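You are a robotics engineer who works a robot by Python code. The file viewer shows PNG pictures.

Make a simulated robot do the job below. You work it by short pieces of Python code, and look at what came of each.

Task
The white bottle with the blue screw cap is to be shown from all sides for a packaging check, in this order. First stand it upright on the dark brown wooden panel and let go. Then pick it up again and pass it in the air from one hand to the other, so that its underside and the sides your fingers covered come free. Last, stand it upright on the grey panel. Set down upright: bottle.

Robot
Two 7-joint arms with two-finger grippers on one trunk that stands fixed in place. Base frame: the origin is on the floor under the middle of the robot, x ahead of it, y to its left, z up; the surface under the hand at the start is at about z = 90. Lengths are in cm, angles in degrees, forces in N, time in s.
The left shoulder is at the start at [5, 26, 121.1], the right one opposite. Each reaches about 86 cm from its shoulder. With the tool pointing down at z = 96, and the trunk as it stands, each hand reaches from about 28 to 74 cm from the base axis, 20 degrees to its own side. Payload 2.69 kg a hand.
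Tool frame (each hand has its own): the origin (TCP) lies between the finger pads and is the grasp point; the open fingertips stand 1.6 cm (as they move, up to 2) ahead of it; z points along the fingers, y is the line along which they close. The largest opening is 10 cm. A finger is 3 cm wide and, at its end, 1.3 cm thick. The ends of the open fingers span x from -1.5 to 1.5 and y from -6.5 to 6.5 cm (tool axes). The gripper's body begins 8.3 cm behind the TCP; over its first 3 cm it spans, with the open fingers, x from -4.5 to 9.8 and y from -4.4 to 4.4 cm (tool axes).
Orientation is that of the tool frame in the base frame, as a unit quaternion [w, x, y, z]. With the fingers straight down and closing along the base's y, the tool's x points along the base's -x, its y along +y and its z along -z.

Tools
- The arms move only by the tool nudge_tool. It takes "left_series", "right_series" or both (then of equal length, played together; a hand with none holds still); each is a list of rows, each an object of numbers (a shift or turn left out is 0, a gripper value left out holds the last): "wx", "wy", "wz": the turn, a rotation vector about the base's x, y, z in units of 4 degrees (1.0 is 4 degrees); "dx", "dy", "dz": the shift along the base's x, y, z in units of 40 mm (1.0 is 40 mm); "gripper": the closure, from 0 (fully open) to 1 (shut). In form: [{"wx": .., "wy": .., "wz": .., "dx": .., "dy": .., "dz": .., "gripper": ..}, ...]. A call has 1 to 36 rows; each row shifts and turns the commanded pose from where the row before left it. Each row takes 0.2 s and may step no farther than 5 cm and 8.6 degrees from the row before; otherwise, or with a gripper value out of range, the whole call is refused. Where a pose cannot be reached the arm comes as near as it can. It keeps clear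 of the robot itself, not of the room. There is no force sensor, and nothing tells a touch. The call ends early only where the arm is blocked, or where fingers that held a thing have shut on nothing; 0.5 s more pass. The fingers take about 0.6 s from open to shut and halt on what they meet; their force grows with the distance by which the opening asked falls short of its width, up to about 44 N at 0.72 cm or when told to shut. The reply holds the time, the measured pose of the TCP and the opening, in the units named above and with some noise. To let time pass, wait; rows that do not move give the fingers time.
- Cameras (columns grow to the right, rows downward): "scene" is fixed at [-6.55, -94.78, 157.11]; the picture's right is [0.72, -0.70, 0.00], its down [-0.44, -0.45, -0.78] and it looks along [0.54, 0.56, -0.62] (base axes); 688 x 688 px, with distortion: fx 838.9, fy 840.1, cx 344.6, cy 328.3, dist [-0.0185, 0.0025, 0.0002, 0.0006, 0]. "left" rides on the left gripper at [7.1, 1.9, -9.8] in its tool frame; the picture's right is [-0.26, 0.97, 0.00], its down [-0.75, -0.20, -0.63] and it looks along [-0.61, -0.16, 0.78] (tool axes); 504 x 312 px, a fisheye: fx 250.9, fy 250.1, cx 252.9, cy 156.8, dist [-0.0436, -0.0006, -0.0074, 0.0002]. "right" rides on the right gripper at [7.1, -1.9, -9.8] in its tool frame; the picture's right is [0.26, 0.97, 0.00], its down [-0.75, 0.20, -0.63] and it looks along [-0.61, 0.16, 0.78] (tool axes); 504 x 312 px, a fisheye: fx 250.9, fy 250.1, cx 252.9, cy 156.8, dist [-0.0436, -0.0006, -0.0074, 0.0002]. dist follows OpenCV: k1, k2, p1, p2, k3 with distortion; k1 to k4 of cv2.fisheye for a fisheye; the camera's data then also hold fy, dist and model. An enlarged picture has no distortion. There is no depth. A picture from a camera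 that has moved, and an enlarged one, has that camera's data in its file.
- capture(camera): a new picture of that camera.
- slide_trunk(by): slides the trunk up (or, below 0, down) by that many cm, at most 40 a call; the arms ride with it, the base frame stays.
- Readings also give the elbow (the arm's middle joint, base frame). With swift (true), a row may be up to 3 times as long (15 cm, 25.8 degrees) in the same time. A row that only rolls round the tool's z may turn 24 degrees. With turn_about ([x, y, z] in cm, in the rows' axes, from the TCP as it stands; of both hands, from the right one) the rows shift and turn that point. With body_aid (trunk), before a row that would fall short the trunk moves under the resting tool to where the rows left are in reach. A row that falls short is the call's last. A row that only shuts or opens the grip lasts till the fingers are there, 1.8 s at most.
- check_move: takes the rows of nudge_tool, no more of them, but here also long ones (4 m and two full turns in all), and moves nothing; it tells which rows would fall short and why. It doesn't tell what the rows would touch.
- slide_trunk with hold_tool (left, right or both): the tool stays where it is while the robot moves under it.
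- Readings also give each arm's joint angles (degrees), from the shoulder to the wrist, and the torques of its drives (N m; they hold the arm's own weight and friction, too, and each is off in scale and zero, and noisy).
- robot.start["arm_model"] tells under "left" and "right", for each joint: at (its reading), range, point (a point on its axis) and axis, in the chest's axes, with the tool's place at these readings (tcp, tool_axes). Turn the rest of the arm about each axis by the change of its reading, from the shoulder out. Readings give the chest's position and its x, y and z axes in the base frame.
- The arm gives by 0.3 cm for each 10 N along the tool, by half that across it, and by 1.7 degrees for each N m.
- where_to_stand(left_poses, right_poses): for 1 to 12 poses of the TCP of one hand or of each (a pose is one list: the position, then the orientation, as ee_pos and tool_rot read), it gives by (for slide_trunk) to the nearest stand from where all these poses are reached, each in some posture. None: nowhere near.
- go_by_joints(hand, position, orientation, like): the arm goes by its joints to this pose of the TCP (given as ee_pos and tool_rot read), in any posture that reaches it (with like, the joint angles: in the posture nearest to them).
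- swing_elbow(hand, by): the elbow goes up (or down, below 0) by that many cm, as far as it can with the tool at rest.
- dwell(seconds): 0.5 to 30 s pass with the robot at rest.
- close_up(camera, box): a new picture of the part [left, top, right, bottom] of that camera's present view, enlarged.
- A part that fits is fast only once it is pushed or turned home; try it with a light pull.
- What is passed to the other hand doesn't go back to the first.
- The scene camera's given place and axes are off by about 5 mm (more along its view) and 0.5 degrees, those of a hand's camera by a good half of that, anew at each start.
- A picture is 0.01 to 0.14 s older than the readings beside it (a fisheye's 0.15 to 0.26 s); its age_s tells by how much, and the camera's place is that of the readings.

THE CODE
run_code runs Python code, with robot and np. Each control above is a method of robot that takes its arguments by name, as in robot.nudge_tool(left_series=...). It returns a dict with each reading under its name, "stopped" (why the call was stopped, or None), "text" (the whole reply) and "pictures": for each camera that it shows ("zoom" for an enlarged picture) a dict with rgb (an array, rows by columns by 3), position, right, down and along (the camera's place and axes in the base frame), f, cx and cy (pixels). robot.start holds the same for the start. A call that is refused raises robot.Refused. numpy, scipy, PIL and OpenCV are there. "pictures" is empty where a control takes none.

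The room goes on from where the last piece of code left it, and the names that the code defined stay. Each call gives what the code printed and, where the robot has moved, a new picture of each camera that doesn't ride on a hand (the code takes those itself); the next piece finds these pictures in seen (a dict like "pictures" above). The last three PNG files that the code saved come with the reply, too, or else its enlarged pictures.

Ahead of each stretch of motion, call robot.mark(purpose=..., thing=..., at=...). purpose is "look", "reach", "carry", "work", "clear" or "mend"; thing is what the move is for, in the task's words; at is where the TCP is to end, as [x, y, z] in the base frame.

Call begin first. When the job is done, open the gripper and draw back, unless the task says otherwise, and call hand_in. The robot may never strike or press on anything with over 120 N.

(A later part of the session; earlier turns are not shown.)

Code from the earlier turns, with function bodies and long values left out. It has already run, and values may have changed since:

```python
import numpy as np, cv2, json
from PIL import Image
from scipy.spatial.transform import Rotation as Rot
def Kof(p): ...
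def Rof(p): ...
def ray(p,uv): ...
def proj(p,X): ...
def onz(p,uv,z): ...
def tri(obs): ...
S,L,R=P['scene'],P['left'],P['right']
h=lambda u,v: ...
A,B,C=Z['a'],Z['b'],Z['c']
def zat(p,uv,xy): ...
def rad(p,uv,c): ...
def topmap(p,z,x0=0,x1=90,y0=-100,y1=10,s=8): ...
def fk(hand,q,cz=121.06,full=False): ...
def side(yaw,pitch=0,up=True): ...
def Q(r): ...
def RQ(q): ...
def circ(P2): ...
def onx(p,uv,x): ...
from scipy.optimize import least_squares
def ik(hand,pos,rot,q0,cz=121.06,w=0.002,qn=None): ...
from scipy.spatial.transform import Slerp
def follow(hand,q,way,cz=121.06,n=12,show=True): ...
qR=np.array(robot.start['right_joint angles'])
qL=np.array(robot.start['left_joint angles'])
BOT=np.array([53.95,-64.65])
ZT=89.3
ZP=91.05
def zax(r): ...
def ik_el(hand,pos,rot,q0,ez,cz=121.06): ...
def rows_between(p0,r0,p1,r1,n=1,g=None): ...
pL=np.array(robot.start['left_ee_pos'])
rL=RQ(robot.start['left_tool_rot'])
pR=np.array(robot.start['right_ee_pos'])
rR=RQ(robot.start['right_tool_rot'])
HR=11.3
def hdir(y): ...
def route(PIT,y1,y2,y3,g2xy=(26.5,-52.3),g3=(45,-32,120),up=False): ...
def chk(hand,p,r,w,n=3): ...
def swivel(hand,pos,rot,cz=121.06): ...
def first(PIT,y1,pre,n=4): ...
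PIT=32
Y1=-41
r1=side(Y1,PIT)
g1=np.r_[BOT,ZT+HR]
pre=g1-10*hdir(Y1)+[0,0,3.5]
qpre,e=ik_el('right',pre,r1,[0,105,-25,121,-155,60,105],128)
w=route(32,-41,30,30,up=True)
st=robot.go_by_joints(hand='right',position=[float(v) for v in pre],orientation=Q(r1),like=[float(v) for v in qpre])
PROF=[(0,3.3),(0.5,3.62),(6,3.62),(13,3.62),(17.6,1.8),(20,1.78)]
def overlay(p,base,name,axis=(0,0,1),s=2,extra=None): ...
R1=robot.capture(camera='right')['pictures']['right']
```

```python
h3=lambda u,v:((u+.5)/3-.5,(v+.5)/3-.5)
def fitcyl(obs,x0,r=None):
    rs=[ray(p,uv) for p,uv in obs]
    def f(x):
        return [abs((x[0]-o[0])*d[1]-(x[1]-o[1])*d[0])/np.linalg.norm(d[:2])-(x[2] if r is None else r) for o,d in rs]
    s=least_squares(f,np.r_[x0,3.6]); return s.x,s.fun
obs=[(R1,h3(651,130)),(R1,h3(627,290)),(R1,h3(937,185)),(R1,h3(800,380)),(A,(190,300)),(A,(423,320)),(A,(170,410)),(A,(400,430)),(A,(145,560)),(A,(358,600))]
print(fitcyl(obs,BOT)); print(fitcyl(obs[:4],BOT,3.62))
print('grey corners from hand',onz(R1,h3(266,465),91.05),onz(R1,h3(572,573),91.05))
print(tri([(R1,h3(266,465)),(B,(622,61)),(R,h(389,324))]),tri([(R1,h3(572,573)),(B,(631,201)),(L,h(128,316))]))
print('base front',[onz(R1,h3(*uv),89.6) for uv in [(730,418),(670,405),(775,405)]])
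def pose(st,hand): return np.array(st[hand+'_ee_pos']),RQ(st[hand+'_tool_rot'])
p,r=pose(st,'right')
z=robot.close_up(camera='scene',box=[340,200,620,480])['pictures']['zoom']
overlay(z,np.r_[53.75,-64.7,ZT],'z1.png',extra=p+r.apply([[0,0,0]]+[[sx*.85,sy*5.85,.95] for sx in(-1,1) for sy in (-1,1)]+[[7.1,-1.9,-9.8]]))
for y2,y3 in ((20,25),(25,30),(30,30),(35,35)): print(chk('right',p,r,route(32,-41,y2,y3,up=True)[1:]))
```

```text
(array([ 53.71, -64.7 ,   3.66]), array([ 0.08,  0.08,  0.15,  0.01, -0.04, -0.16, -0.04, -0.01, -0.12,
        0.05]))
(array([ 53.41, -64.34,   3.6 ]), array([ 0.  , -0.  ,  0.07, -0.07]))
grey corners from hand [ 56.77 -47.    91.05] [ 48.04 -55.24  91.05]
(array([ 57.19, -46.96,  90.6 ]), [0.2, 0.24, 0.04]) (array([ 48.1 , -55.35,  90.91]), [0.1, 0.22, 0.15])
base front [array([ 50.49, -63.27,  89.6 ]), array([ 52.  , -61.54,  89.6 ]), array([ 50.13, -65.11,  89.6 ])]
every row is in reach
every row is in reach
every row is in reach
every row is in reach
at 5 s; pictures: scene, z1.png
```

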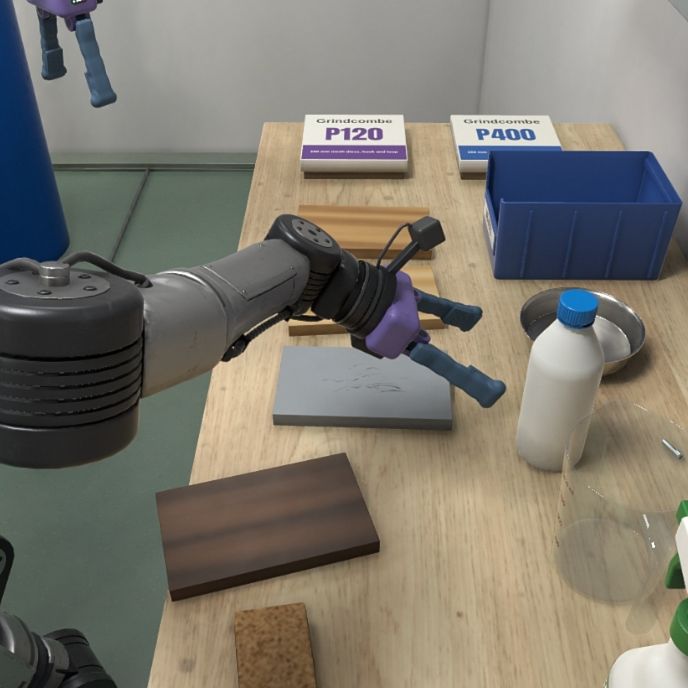

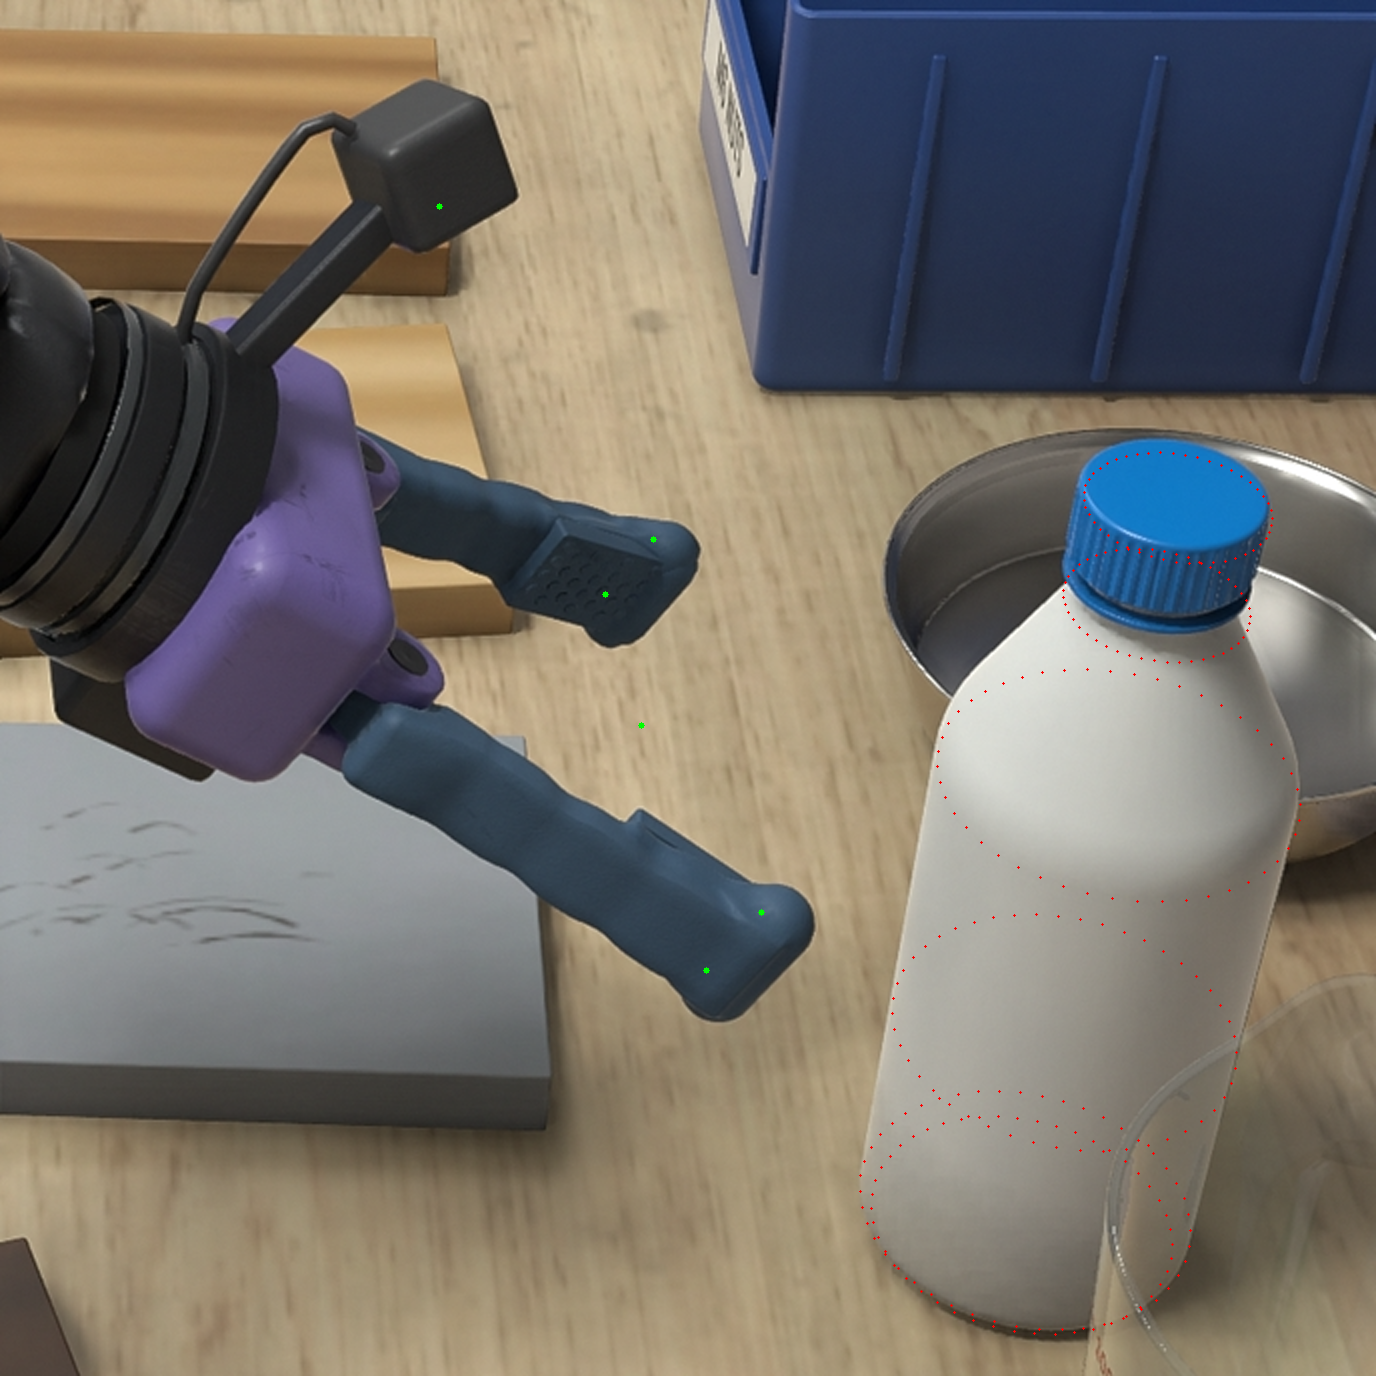

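```python
from math import comb
CMD={'right':(pre.copy(),r1),'left':(pL.copy(),rL)}
def ease(s): return s*s*(3-2*s)
def bez(pts,s):
    n=len(pts)-1; return sum(comb(n,i)*s**i*(1-s)**(n-i)*np.array(p,float) for i,p in enumerate(pts))
def curve(p0,r0,ctrl,r1,n,rs=(0,1),g=None):
    sl=Slerp([0,1],Rot.concatenate([r0,r1])); out=[]
    for t in np.linspace(0,1,n+1)[1:]:
        out.append((bez([p0]+list(ctrl),ease(t)),sl(ease(np.clip((t-rs[0])/(rs[1]-rs[0]),0,1))),g))
    return out
def torows(hand,path):
    p,r=CMD[hand]; rows=[]
    for P1,R1_,g in path: rows+=rows_between(p,r,P1,R1_,1,g); p,r=P1,R1_
    return rows
def run(check=False,**paths):
    kw={h_+'_series':torows(h_,v) for h_,v in paths.items()}
    if check:
        for k,v in kw.items(): print(k,len(v),'max step',max(np.linalg.norm([x['dx'],x['dy'],x['dz']])*4 for x in v).round(2),max(np.linalg.norm([x['wx'],x['wy'],x['wz']])*4 for x in v).round(2))
        t=robot.check_move(**kw)['text']; print(t); return t
    s=robot.nudge_tool(**kw)
    for h_,v in paths.items(): CMD[h_]=(np.array(v[-1][0]),v[-1][1]) if not s['stopped'] else pose(s,h_)
    print('stopped',s['stopped']); print(s['text']); return s
F=lambda v:[float(x) for x in v]
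BOT=np.array([53.62,-64.55]); HR=11.2
g1=np.r_[BOT,ZT+HR]
robot.mark(purpose='reach',thing='white bottle with the blue screw cap',at=F(g1))
path=curve(pre,r1,[g1],r1,7,g=0.0)+[(g1,r1,0.18),(g1,r1,0.38)]
st=run(right=path)
R2=robot.capture(camera='right')['pictures']['right']; overlay(R2,np.r_[BOT,ZT],'r1.png',s=2)
z=robot.close_up(camera='scene',box=[400,220,680,500])['pictures']['zoom']; overlay(z,np.r_[53.75,-64.7,ZT],'z1.png')
```

```text
stopped None
t: 7.9
left_ee_pos: [37.49, -3.39, 118.75]
left_tool_rot: [0.0, -0.001, 1.0, 0.0]
left_width: 9.99
left_joint angles: [115.6, 7.8, -86.2, 93.8, -64.1, 95.2, -91.8]
left_joint torques: [16.87, 2.51, 4.76, -2.31, 0.08, 0.05, 0.01]
left_elbow: [34.42, 28.47, 135.44]
right_ee_pos: [53.55, -64.47, 100.67]
right_tool_rot: [0.169, 0.819, -0.307, 0.455]
right_width: 7.42
right_joint angles: [13.7, 76.9, -19.2, 98.2, -156.9, 57.4, 71.4]
right_joint torques: [7.01, 13.64, 8.57, 2.14, -0.74, -0.37, -0.04]
right_elbow: [8.76, -58.15, 113.56]
right joints allow a turn about the tool's z of: [120.0, -250.0]
trunk travel left (down, up): [-26.9, 5.3]
chest position: [0.05, -0.05, 121.06]
chest axes: [[1.0, 0.0, 0.0001], [0.0, 1.0, 0.0], [-0.0001, 0.0, 1.0]]
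at 8 s; pictures: scene, r1.png, z1.png
```

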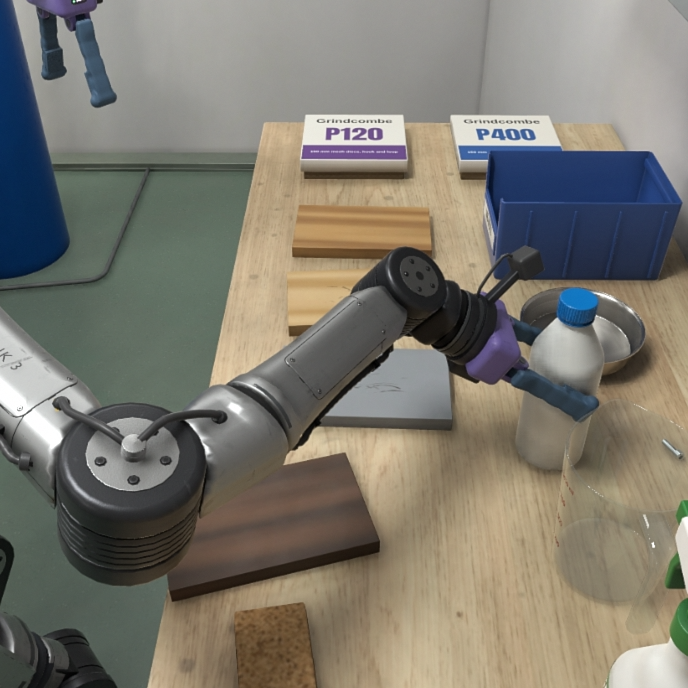

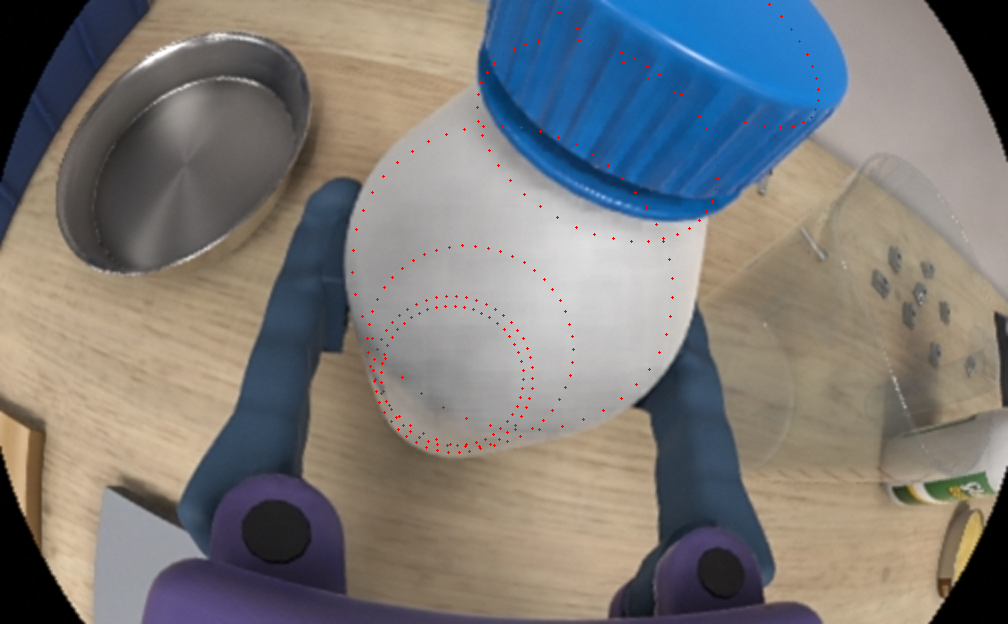

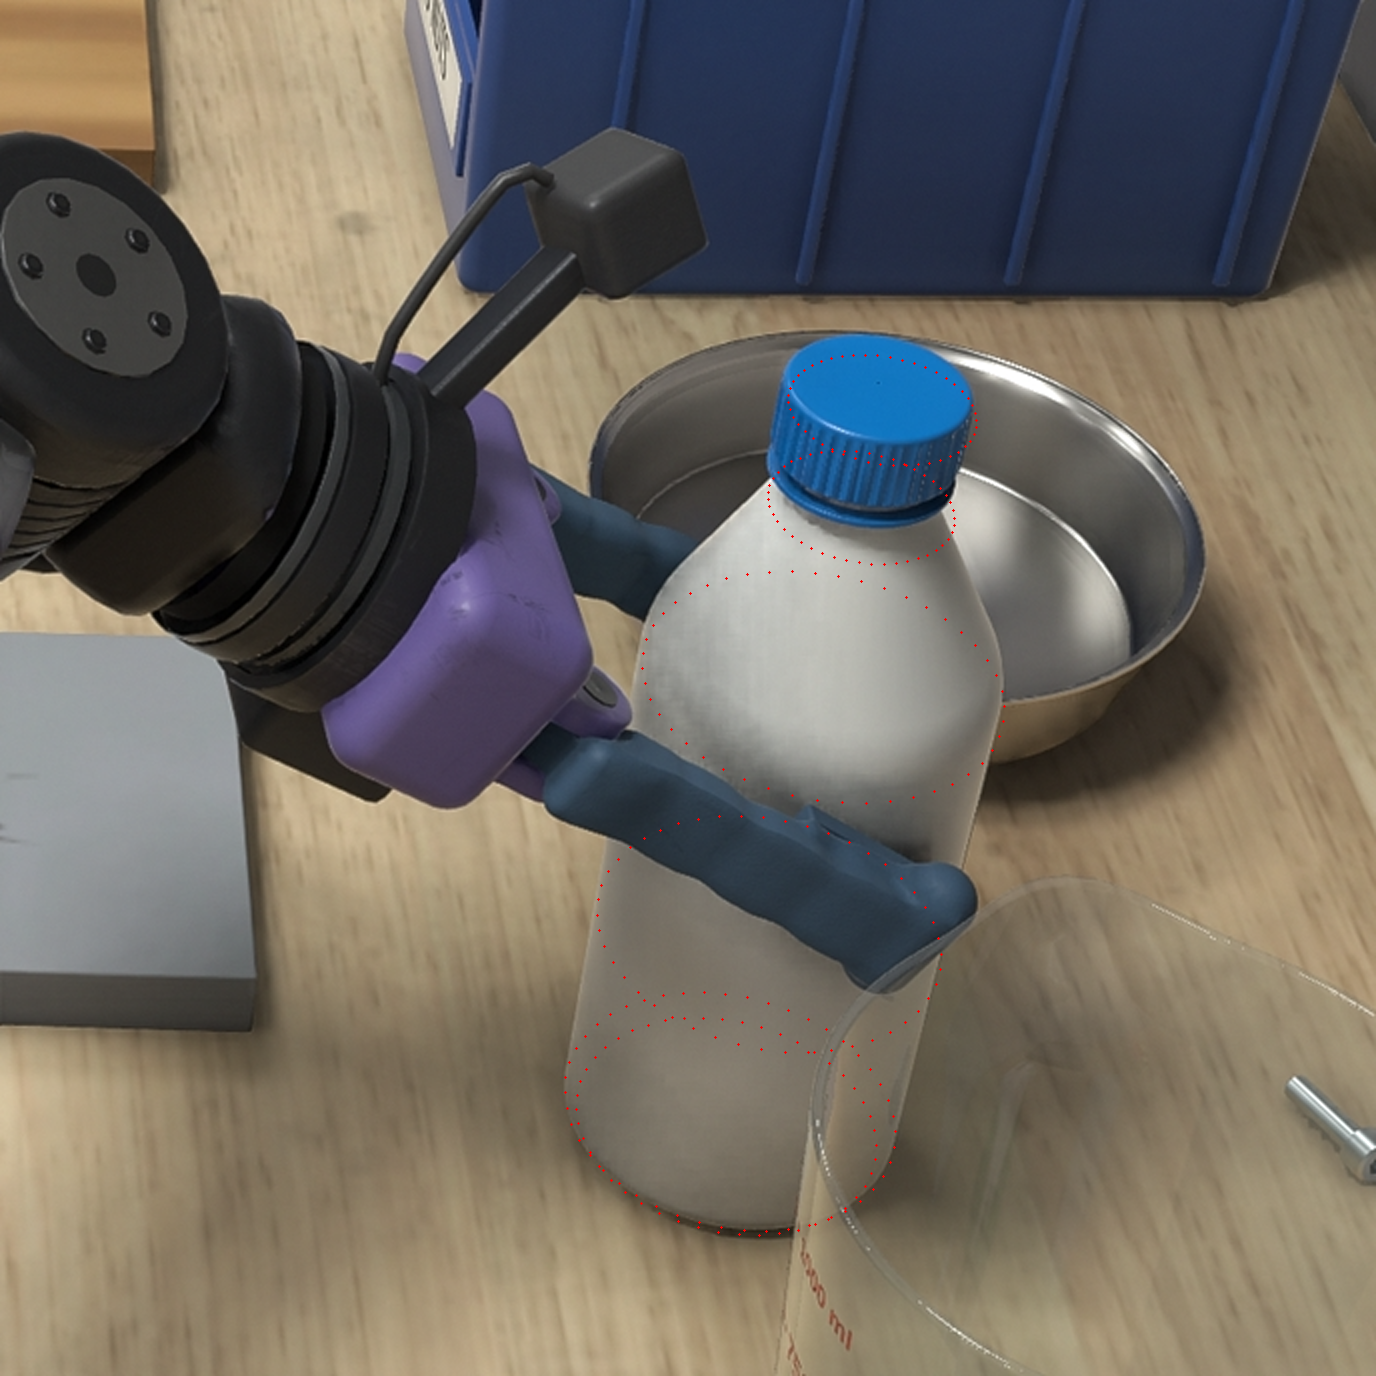

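```python
def sim(hand,q,path,cz=121.06,every=2,p0=None):
    q=np.array(q,float); p,r=CMD[hand] if p0 is None else p0; mx=np.zeros(7)
    for i,(P1,R1_,g) in enumerate(path):
        q0=q.copy(); sl=Slerp([0,1],Rot.concatenate([r,R1_]))
        for s in (.5,1): q,e=ik(hand,p+(np.array(P1)-p)*s,sl(s),q,cz)
        mx=np.maximum(mx,abs(q-q0)); p,r=np.array(P1),R1_
        if every and (i%every==every-1 or i==len(path)-1): print(i,p.round(1),q.round(0),round(e,2),fk(hand,q,cz,True)[2][3].round(0))
    print('max dq',mx.round(0)); return q
Y2=25; r2=side(Y2,PIT); g2=np.array([26.0,-51.9,ZP+HR])
for rs in ((0.1,1),(0,0.8)):
  for lift in (5,8):
    path=curve(g1,r1,[g1+[-1,1,lift+2],g1+[-8,3,lift],g2+[5,-2,lift-1],g2+[0,0,1.5]],r2,22,rs)
    print(rs,lift); sim('right',st['right_joint angles'],path); run(check=True,right=path)
```

```text
(0.1, 1) 5
1 [ 53.5 -64.5 101.1] [  14.   77.  -19.   99. -156.   58.   71.] 0.0 [  9. -58. 114.]
3 [ 53.  -64.1 102.6] [  12.   81.  -18.  101. -153.   57.   72.] 0.0 [  8. -59. 116.]
5 [ 51.7 -63.5 104.1] [   8.   93.  -21.  104. -149.   48.   79.] 0.0 [  7. -59. 123.]
7 [ 49.1 -62.4 105.2] [  13.  106.  -35.  110. -151.   34.   89.] 0.0 [  5. -58. 129.]
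9 [ 45.3 -60.8 105.7] [  23.  115.  -51.  116. -160.   21.   95.] 0.0 [  1. -57. 133.]
11 [ 40.5 -58.6 105.7] [  41.  120.  -69.  121. -164.   10.   89.] 0.0 [ -4. -55. 133.]
13 [ 35.5 -56.3 105.5] [  49.  128.  -80.  125. -164.   -4.   79.] 0.0 [ -9. -53. 133.]
15 [ 31.2 -54.2 105.1] [  51.  133.  -87.  126. -164.  -17.   71.] 0.0 [-11. -51. 135.]
17 [ 28.1 -52.8 104.5] [  49.  136.  -90.  125. -164.  -27.   64.] 0.0 [-12. -50. 136.]
19 [ 26.5 -52.1 104. ] [  47.  137.  -92.  124. -164.  -33.   59.] 0.0 [-12. -50. 136.]
21 [ 26.  -51.9 103.8] [  46.  136.  -92.  124. -164.  -35.   58.] 0.0 [-11. -50. 137.]
max dq [9. 7. 9. 3. 5. 7. 6.]
right_series 22 max step 2.79 4.99
every row is in reach
(0.1, 1) 8
1 [ 53.5 -64.5 101.4] [  14.   77.  -19.   99. -156.   58.   71.] 0.0 [  9. -58. 114.]
3 [ 53.  -64.1 103.5] [  13.   82.  -18.  101. -152.   57.   71.] 0.0 [  8. -59. 116.]
5 [ 51.7 -63.5 105.7] [  10.   95.  -21.  105. -146.   48.   77.] 0.0 [  6. -59. 123.]
7 [ 49.1 -62.4 107.4] [  15.  108.  -34.  110. -145.   34.   84.] 0.0 [  4. -58. 130.]
9 [ 45.3 -60.8 108.3] [  24.  117.  -49.  116. -150.   21.   88.] 0.0 [  0. -56. 134.]
11 [ 40.5 -58.6 108.3] [  36.  124.  -63.  122. -157.    8.   87.] 0.0 [ -4. -54. 135.]
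13 [ 35.5 -56.3 107.8] [  45.  131.  -75.  125. -163.   -6.   81.] 0.0 [ -9. -52. 136.]
15 [ 31.2 -54.2 106.7] [  49.  135.  -83.  126. -164.  -18.   73.] 0.0 [-11. -51. 136.]
17 [ 28.1 -52.8 105.4] [  48.  137.  -88.  126. -164.  -28.   65.] 0.0 [-12. -50. 136.]
19 [ 26.5 -52.1 104.2] [  47.  137.  -91.  124. -164.  -33.   60.] 0.0 [-12. -50. 137.]
21 [ 26.  -51.9 103.8] [  46.  136.  -92.  124. -164.  -35.   58.] 0.0 [-11. -50. 137.]
max dq [6. 8. 7. 3. 4. 7. 5.]
right_series 22 max step 2.8 4.99
every row is in reach
(0, 0.8) 5
1 [ 53.5 -64.5 101.1] [  13.   79.  -19.   99. -155.   55.   71.] 0.0 [  8. -58. 115.]
3 [ 53.  -64.1 102.6] [   8.   88.  -19.  100. -149.   45.   72.] 0.0 [  7. -59. 120.]
5 [ 51.7 -63.5 104.1] [   8.  101.  -29.  102. -146.   29.   78.] 0.0 [  6. -59. 127.]
7 [ 49.1 -62.4 105.2] [  15.  110.  -42.  105. -149.   12.   80.] 0.0 [  4. -57. 131.]
9 [ 45.3 -60.8 105.7] [  24.  116.  -55.  108. -152.   -3.   78.] 0.0 [  1. -56. 133.]
11 [ 40.5 -58.6 105.7] [  31.  121.  -66.  111. -155.  -16.   72.] 0.0 [ -2. -55. 135.]
13 [ 35.5 -56.3 105.5] [  36.  126.  -75.  115. -157.  -27.   66.] 0.0 [ -5. -54. 136.]
15 [ 31.2 -54.2 105.1] [  39.  131.  -81.  118. -159.  -33.   61.] 0.0 [ -7. -52. 137.]
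17 [ 28.1 -52.8 104.5] [  42.  134.  -87.  121. -160.  -36.   57.] 0.0 [ -9. -51. 137.]
19 [ 26.5 -52.1 104. ] [  43.  136.  -90.  123. -160.  -36.   55.] 0.0 [-10. -50. 137.]
21 [ 26.  -51.9 103.8] [  44.  136.  -91.  124. -160.  -36.   54.] 0.0 [-11. -50. 137.]
max dq [5. 7. 7. 2. 3. 8. 3.]
right_series 22 max step 2.79 5.61
every row is in reach
(0, 0.8) 8
1 [ 53.5 -64.5 101.4] [  13.   79.  -19.   99. -154.   55.   70.] 0.0 [  8. -58. 115.]
3 [ 53.  -64.1 103.5] [   9.   89.  -19.  101. -148.   46.   71.] 0.0 [  7. -59. 120.]
5 [ 51.7 -63.5 105.7] [  10.  103.  -29.  103. -142.   29.   75.] 0.0 [  6. -58. 128.]
7 [ 49.1 -62.4 107.4] [  14.  113.  -40.  105. -141.   11.   75.] 0.0 [  4. -57. 133.]
9 [ 45.3 -60.8 108.3] [  19.  121.  -50.  108. -143.   -5.   72.] 0.0 [  1. -55. 136.]
11 [ 40.5 -58.6 108.3] [  24.  126.  -61.  112. -146.  -19.   68.] 0.0 [ -2. -54. 138.]
13 [ 35.5 -56.3 107.8] [  29.  131.  -70.  115. -149.  -30.   63.] 0.0 [ -4. -52. 139.]
15 [ 31.2 -54.2 106.7] [  32.  134.  -77.  118. -152.  -36.   57.] 0.0 [ -6. -51. 139.]
17 [ 28.1 -52.8 105.4] [  35.  136.  -84.  121. -153.  -38.   52.] 0.0 [ -8. -50. 139.]
19 [ 26.5 -52.1 104.2] [  37.  136.  -88.  123. -153.  -38.   49.] 0.0 [ -9. -50. 139.]
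21 [ 26.  -51.9 103.8] [  38.  136.  -90.  124. -153.  -38.   48.] 0.0 [ -9. -50. 139.]
max dq [3. 7. 5. 2. 4. 9. 3.]
right_series 22 max step 2.8 5.61
every row is in reach
at 8 s; pictures: scene
```

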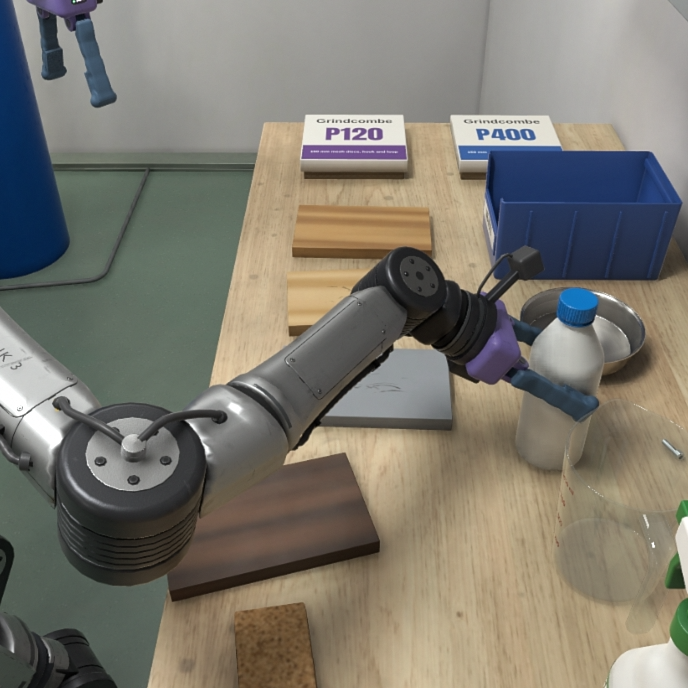

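```python
gr1=pose(st,'right')
robot.mark(purpose='carry',thing='white bottle to the dark brown wooden panel',at=F(g2))
lift=7.5
path=curve(g1,r1,[g1+[-1,1,lift+2],g1+[-8,3,lift],g2+[3,-1,lift-1],g2+[0,0,1.5]],r2,22,(0.02,0.83),g=0.38)
assert 'every row' in run(check=True,right=path)
st=run(right=path)
R3=robot.capture(camera='right')['pictures']['right']
p,r=pose(st,'right')
Image.fromarray(cv2.resize(np.vstack([R2['rgb'],R3['rgb']]),None,fx=2,fy=2,interpolation=cv2.INTER_CUBIC)).save('r1.png')
z=robot.close_up(camera='scene',box=[130,300,440,610])['pictures']['zoom']; overlay(z,p+[0.13,-.15,-(gr1[0][2]-ZT)],'z1.png')
```

```text
right_series 22 max step 2.92 5.55
every row is in reach
stopped None
t: 12.6
left_ee_pos: [37.51, -3.42, 118.74]
left_tool_rot: [0.0, -0.001, 1.0, 0.0]
left_width: 9.99
left_joint angles: [115.6, 7.8, -86.1, 93.8, -64.1, 95.2, -91.8]
left_joint torques: [16.88, 2.68, 4.89, -2.49, 0.08, 0.07, -0.02]
left_elbow: [34.42, 28.47, 135.44]
right_ee_pos: [26.04, -51.93, 103.88]
right_tool_rot: [-0.104, 0.854, 0.189, 0.474]
right_width: 7.42
right_joint angles: [28.8, 136.6, -87.2, 123.6, -142.5, -41.4, 38.7]
right_joint torques: [-1.91, 11.21, 5.47, -1.93, 0.5, -1.22, -0.01]
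right_elbow: [-5.86, -50.21, 140.87]
right joints allow a turn about the tool's z of: [160.0, -230.0]
trunk travel left (down, up): [-26.9, 5.3]
chest position: [0.08, -0.08, 121.05]
chest axes: [[1.0, 0.0, -0.0002], [0.0, 1.0, 0.0004], [0.0002, -0.0004, 1.0]]
at 13 s; pictures: scene, r1.png, z1.png
```

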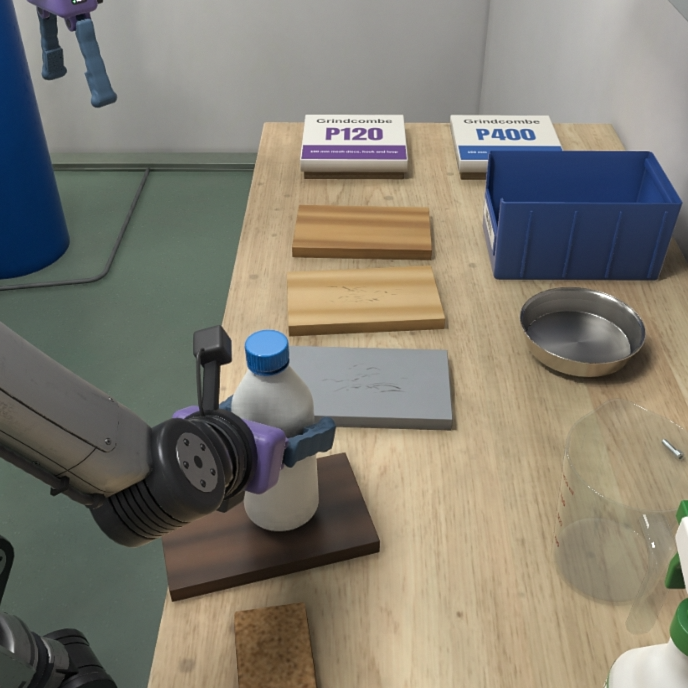

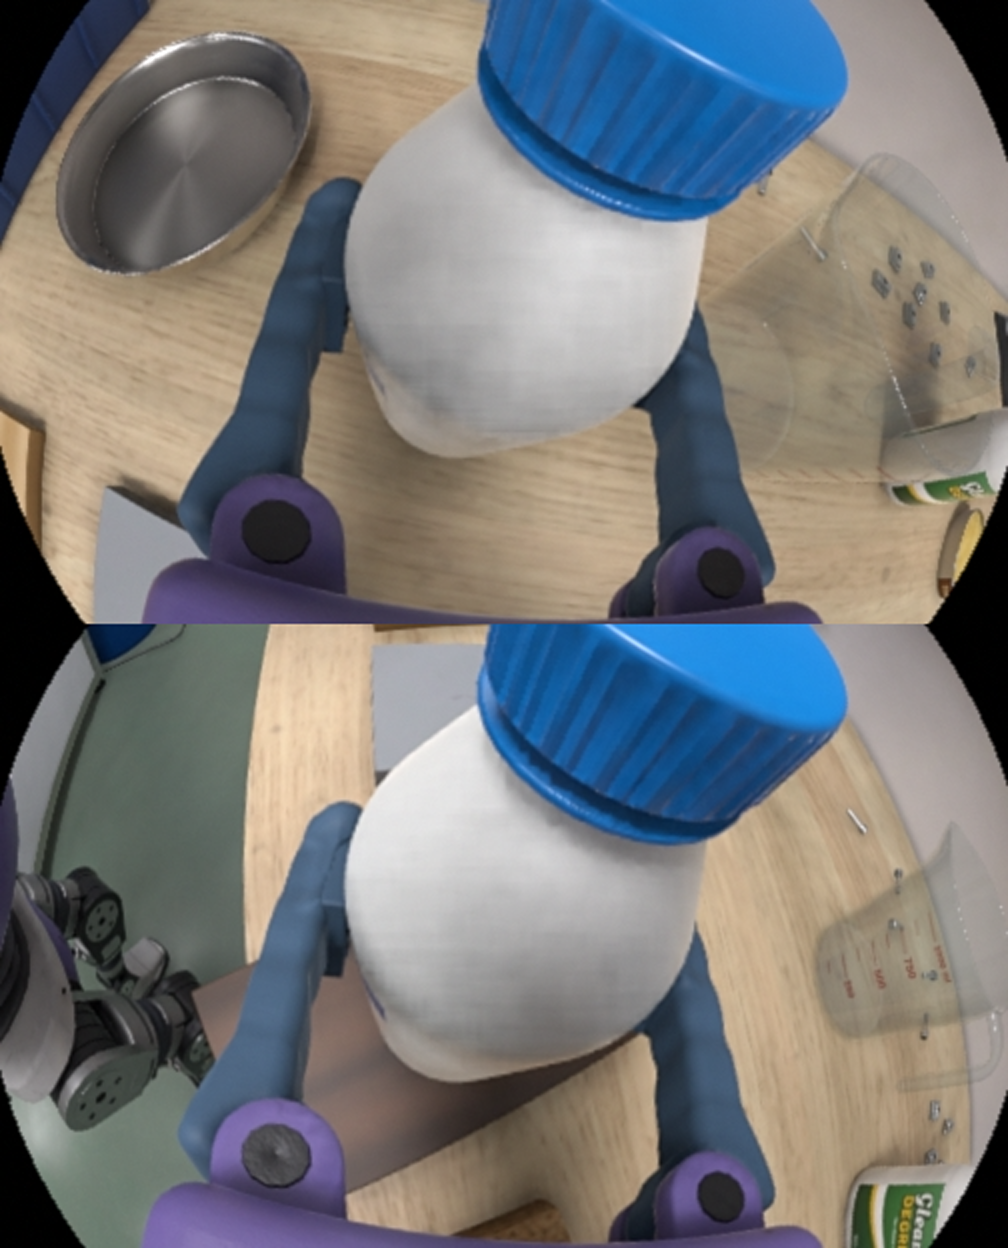

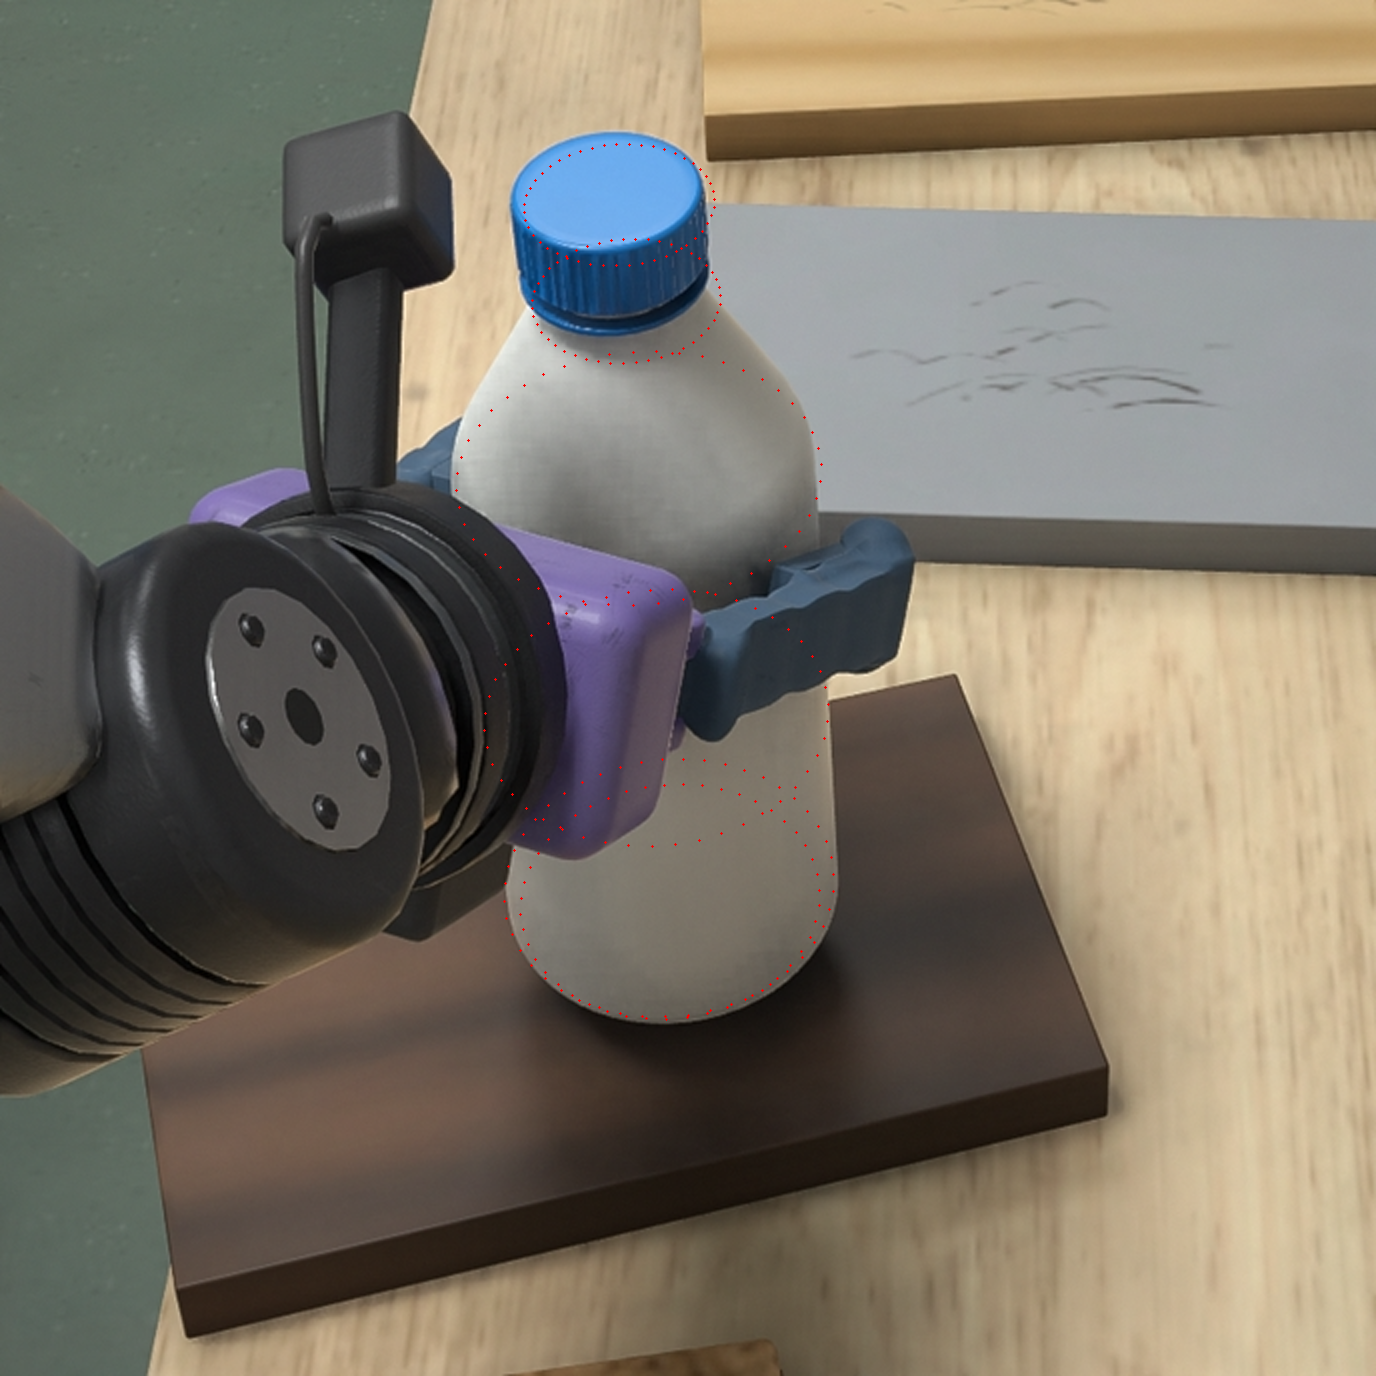

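```python
g2=np.array([26.0,-51.9,102.15])
robot.mark(purpose='carry',thing='white bottle to the dark brown wooden panel',at=F(g2))
st=run(right=curve(*CMD['right'],[g2],r2,4,g=0.38))
z2=robot.close_up(camera='scene',box=[130,300,440,610])['pictures']['zoom']
p,r=pose(st,'right'); overlay(z2,p+[0.13,-.15,-(gr1[0][2]-ZT)],'z1.png')
back=g2-7.5*hdir(Y2)+[0,0,0.5]
run(check=True,right=curve(g2,r2,[back],r2,6))
```

```text
stopped None
t: 13.7
left_ee_pos: [37.51, -3.23, 118.81]
left_tool_rot: [0.0, -0.001, 1.0, -0.001]
left_width: 9.99
left_joint angles: [115.6, 7.8, -86.2, 93.8, -64.1, 95.1, -91.8]
left_joint torques: [16.18, 3.16, 4.69, -2.32, 0.04, -0.07, -0.01]
left_elbow: [34.42, 28.47, 135.44]
right_ee_pos: [26.05, -52.08, 102.55]
right_tool_rot: [-0.105, 0.853, 0.19, 0.474]
right_width: 7.42
right_joint angles: [29.6, 134.1, -88.9, 122.7, -141.9, -40.7, 36.6]
right_joint torques: [-3.87, 9.69, 3.12, -0.8, -0.31, -0.15, -0.11]
right_elbow: [-5.71, -51.07, 139.58]
right joints allow a turn about the tool's z of: [160.0, -220.0]
trunk travel left (down, up): [-26.9, 5.3]
chest position: [-0.11, 0.14, 121.16]
chest axes: [[1.0, 0.0, 0.0004], [0.0, 1.0, -0.0007], [-0.0004, 0.0007, 1.0]]
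right_series 6 max step 1.81 0.0
every row is in reach
at 14 s; pictures: scene, z1.png
```

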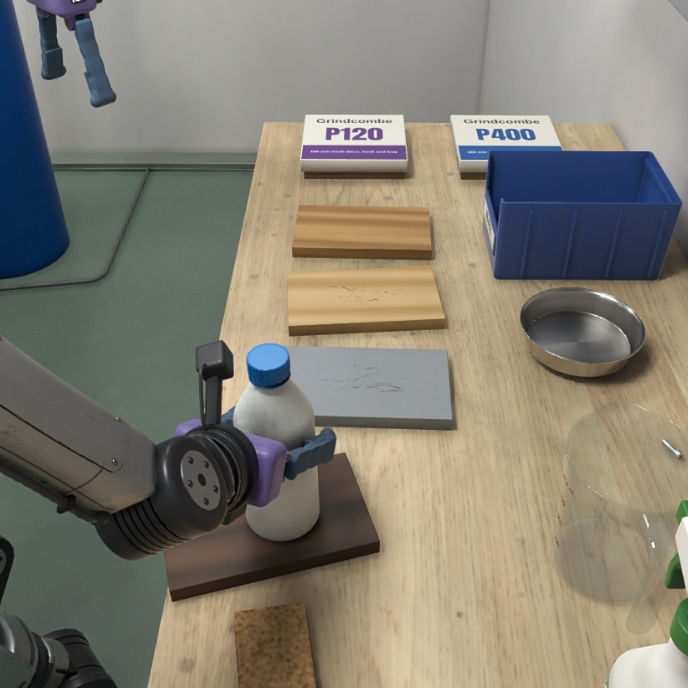

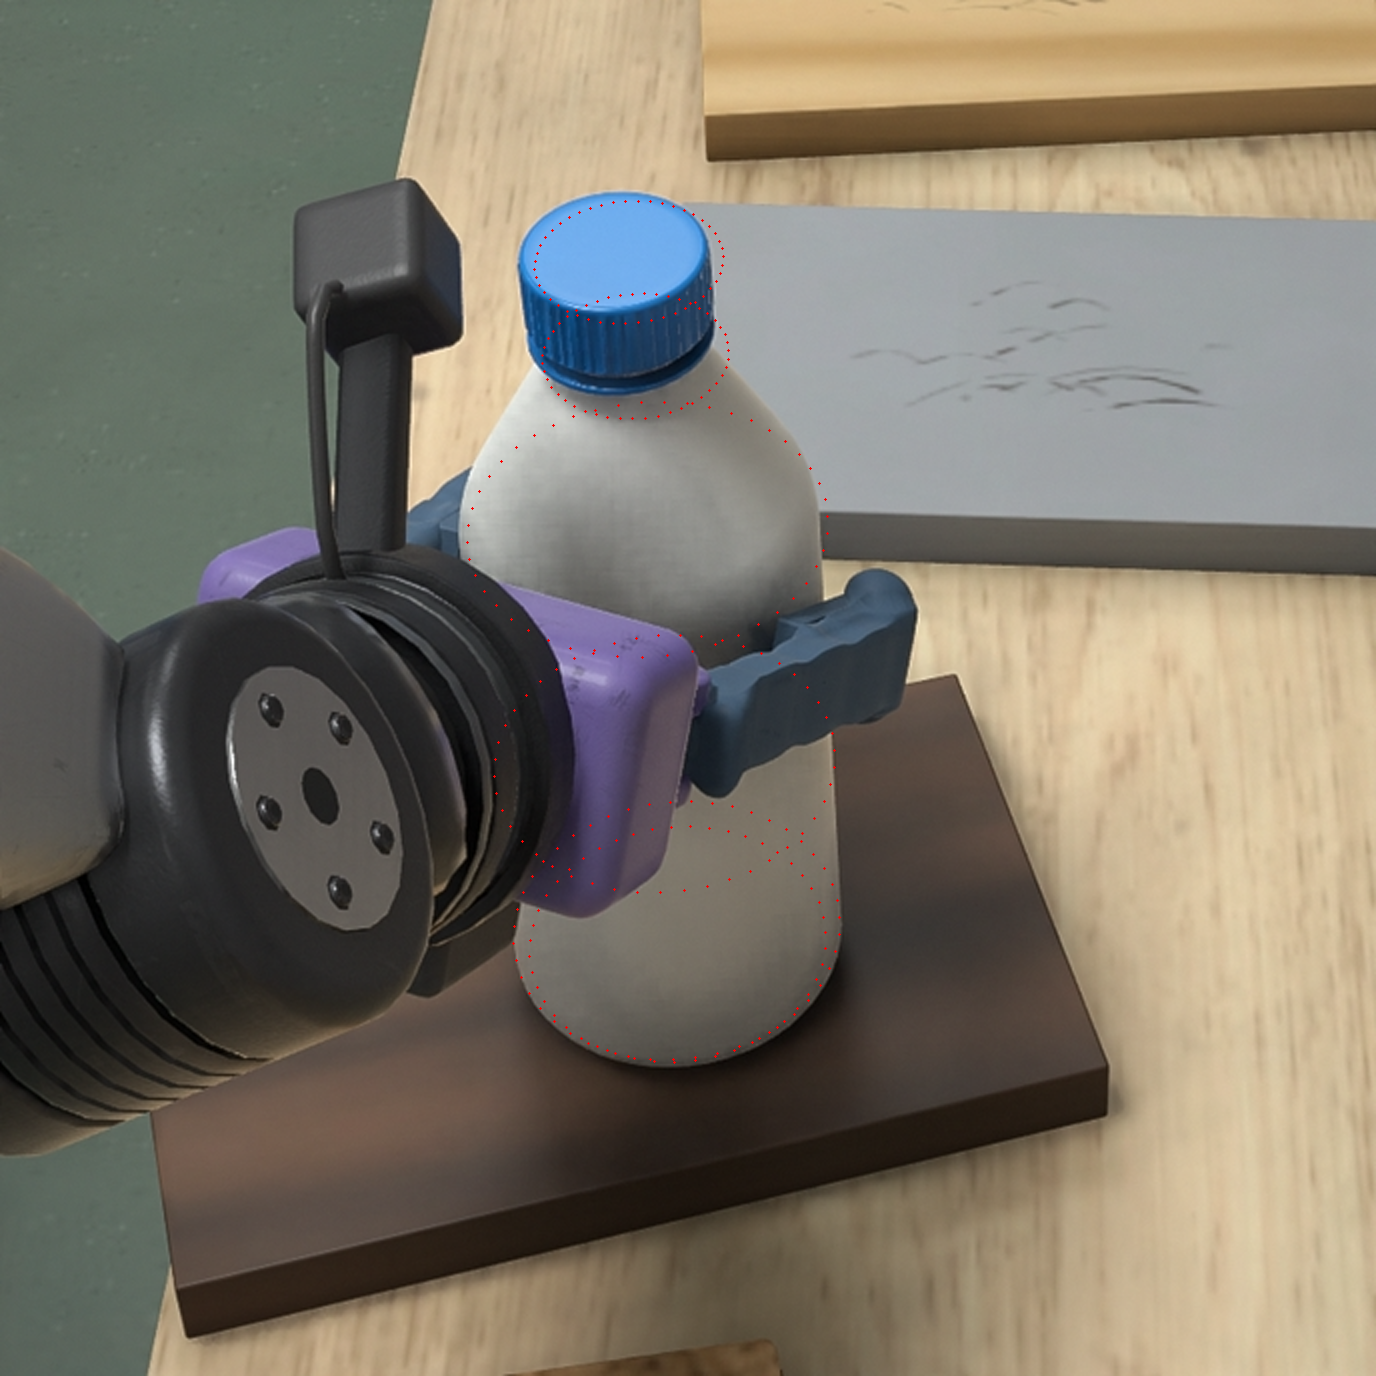

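```python
back=g2-8*hdir(Y2)+[0,0,0.5]
robot.mark(purpose='clear',thing='white bottle on the dark brown wooden panel',at=F(back))
st=run(right=[(g2,r2,0.0)]+curve(g2,r2,[back],r2,6,g=0.0))
st=robot.dwell(seconds=1.0)
R4=robot.capture(camera='right')['pictures']['right']
PROF=[(0,3.3),(0.5,3.7),(6,3.7),(13.3,3.7),(18.1,1.8),(20.25,1.8)]
overlay(R4,[26.05,-52.05,ZP],'r1.png',s=3)
z3=robot.close_up(camera='scene',box=[130,300,440,610])['pictures']['zoom']
overlay(z3,[26.05,-52.05,ZP],'z1.png')
```

```text
stopped None
t: 15.9
left_ee_pos: [37.51, -3.22, 118.77]
left_tool_rot: [0.0, -0.001, 1.0, 0.0]
left_width: 9.99
left_joint angles: [115.7, 7.8, -86.1, 93.7, -64.0, 95.2, -91.9]
left_joint torques: [16.72, 2.98, 4.86, -2.61, 0.05, 0.04, 0.03]
left_elbow: [34.42, 28.47, 135.44]
right_ee_pos: [18.68, -55.24, 102.75]
right_tool_rot: [-0.105, 0.854, 0.19, 0.474]
right_width: 10.0
right_joint angles: [23.4, 137.4, -99.0, 116.8, -140.6, -57.2, 29.3]
right_joint torques: [-3.04, 11.72, 3.44, -1.91, 0.26, -0.8, -0.09]
right_elbow: [-4.35, -49.68, 142.1]
right joints allow a turn about the tool's z of: [160.0, -220.0]
trunk travel left (down, up): [-26.9, 5.3]
chest position: [-0.05, 0.01, 121.05]
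chest axes: [[1.0, 0.0, 0.0001], [0.0, 1.0, 0.0], [-0.0001, 0.0, 1.0]]
at 17 s; pictures: scene, r1.png, z1.png
```

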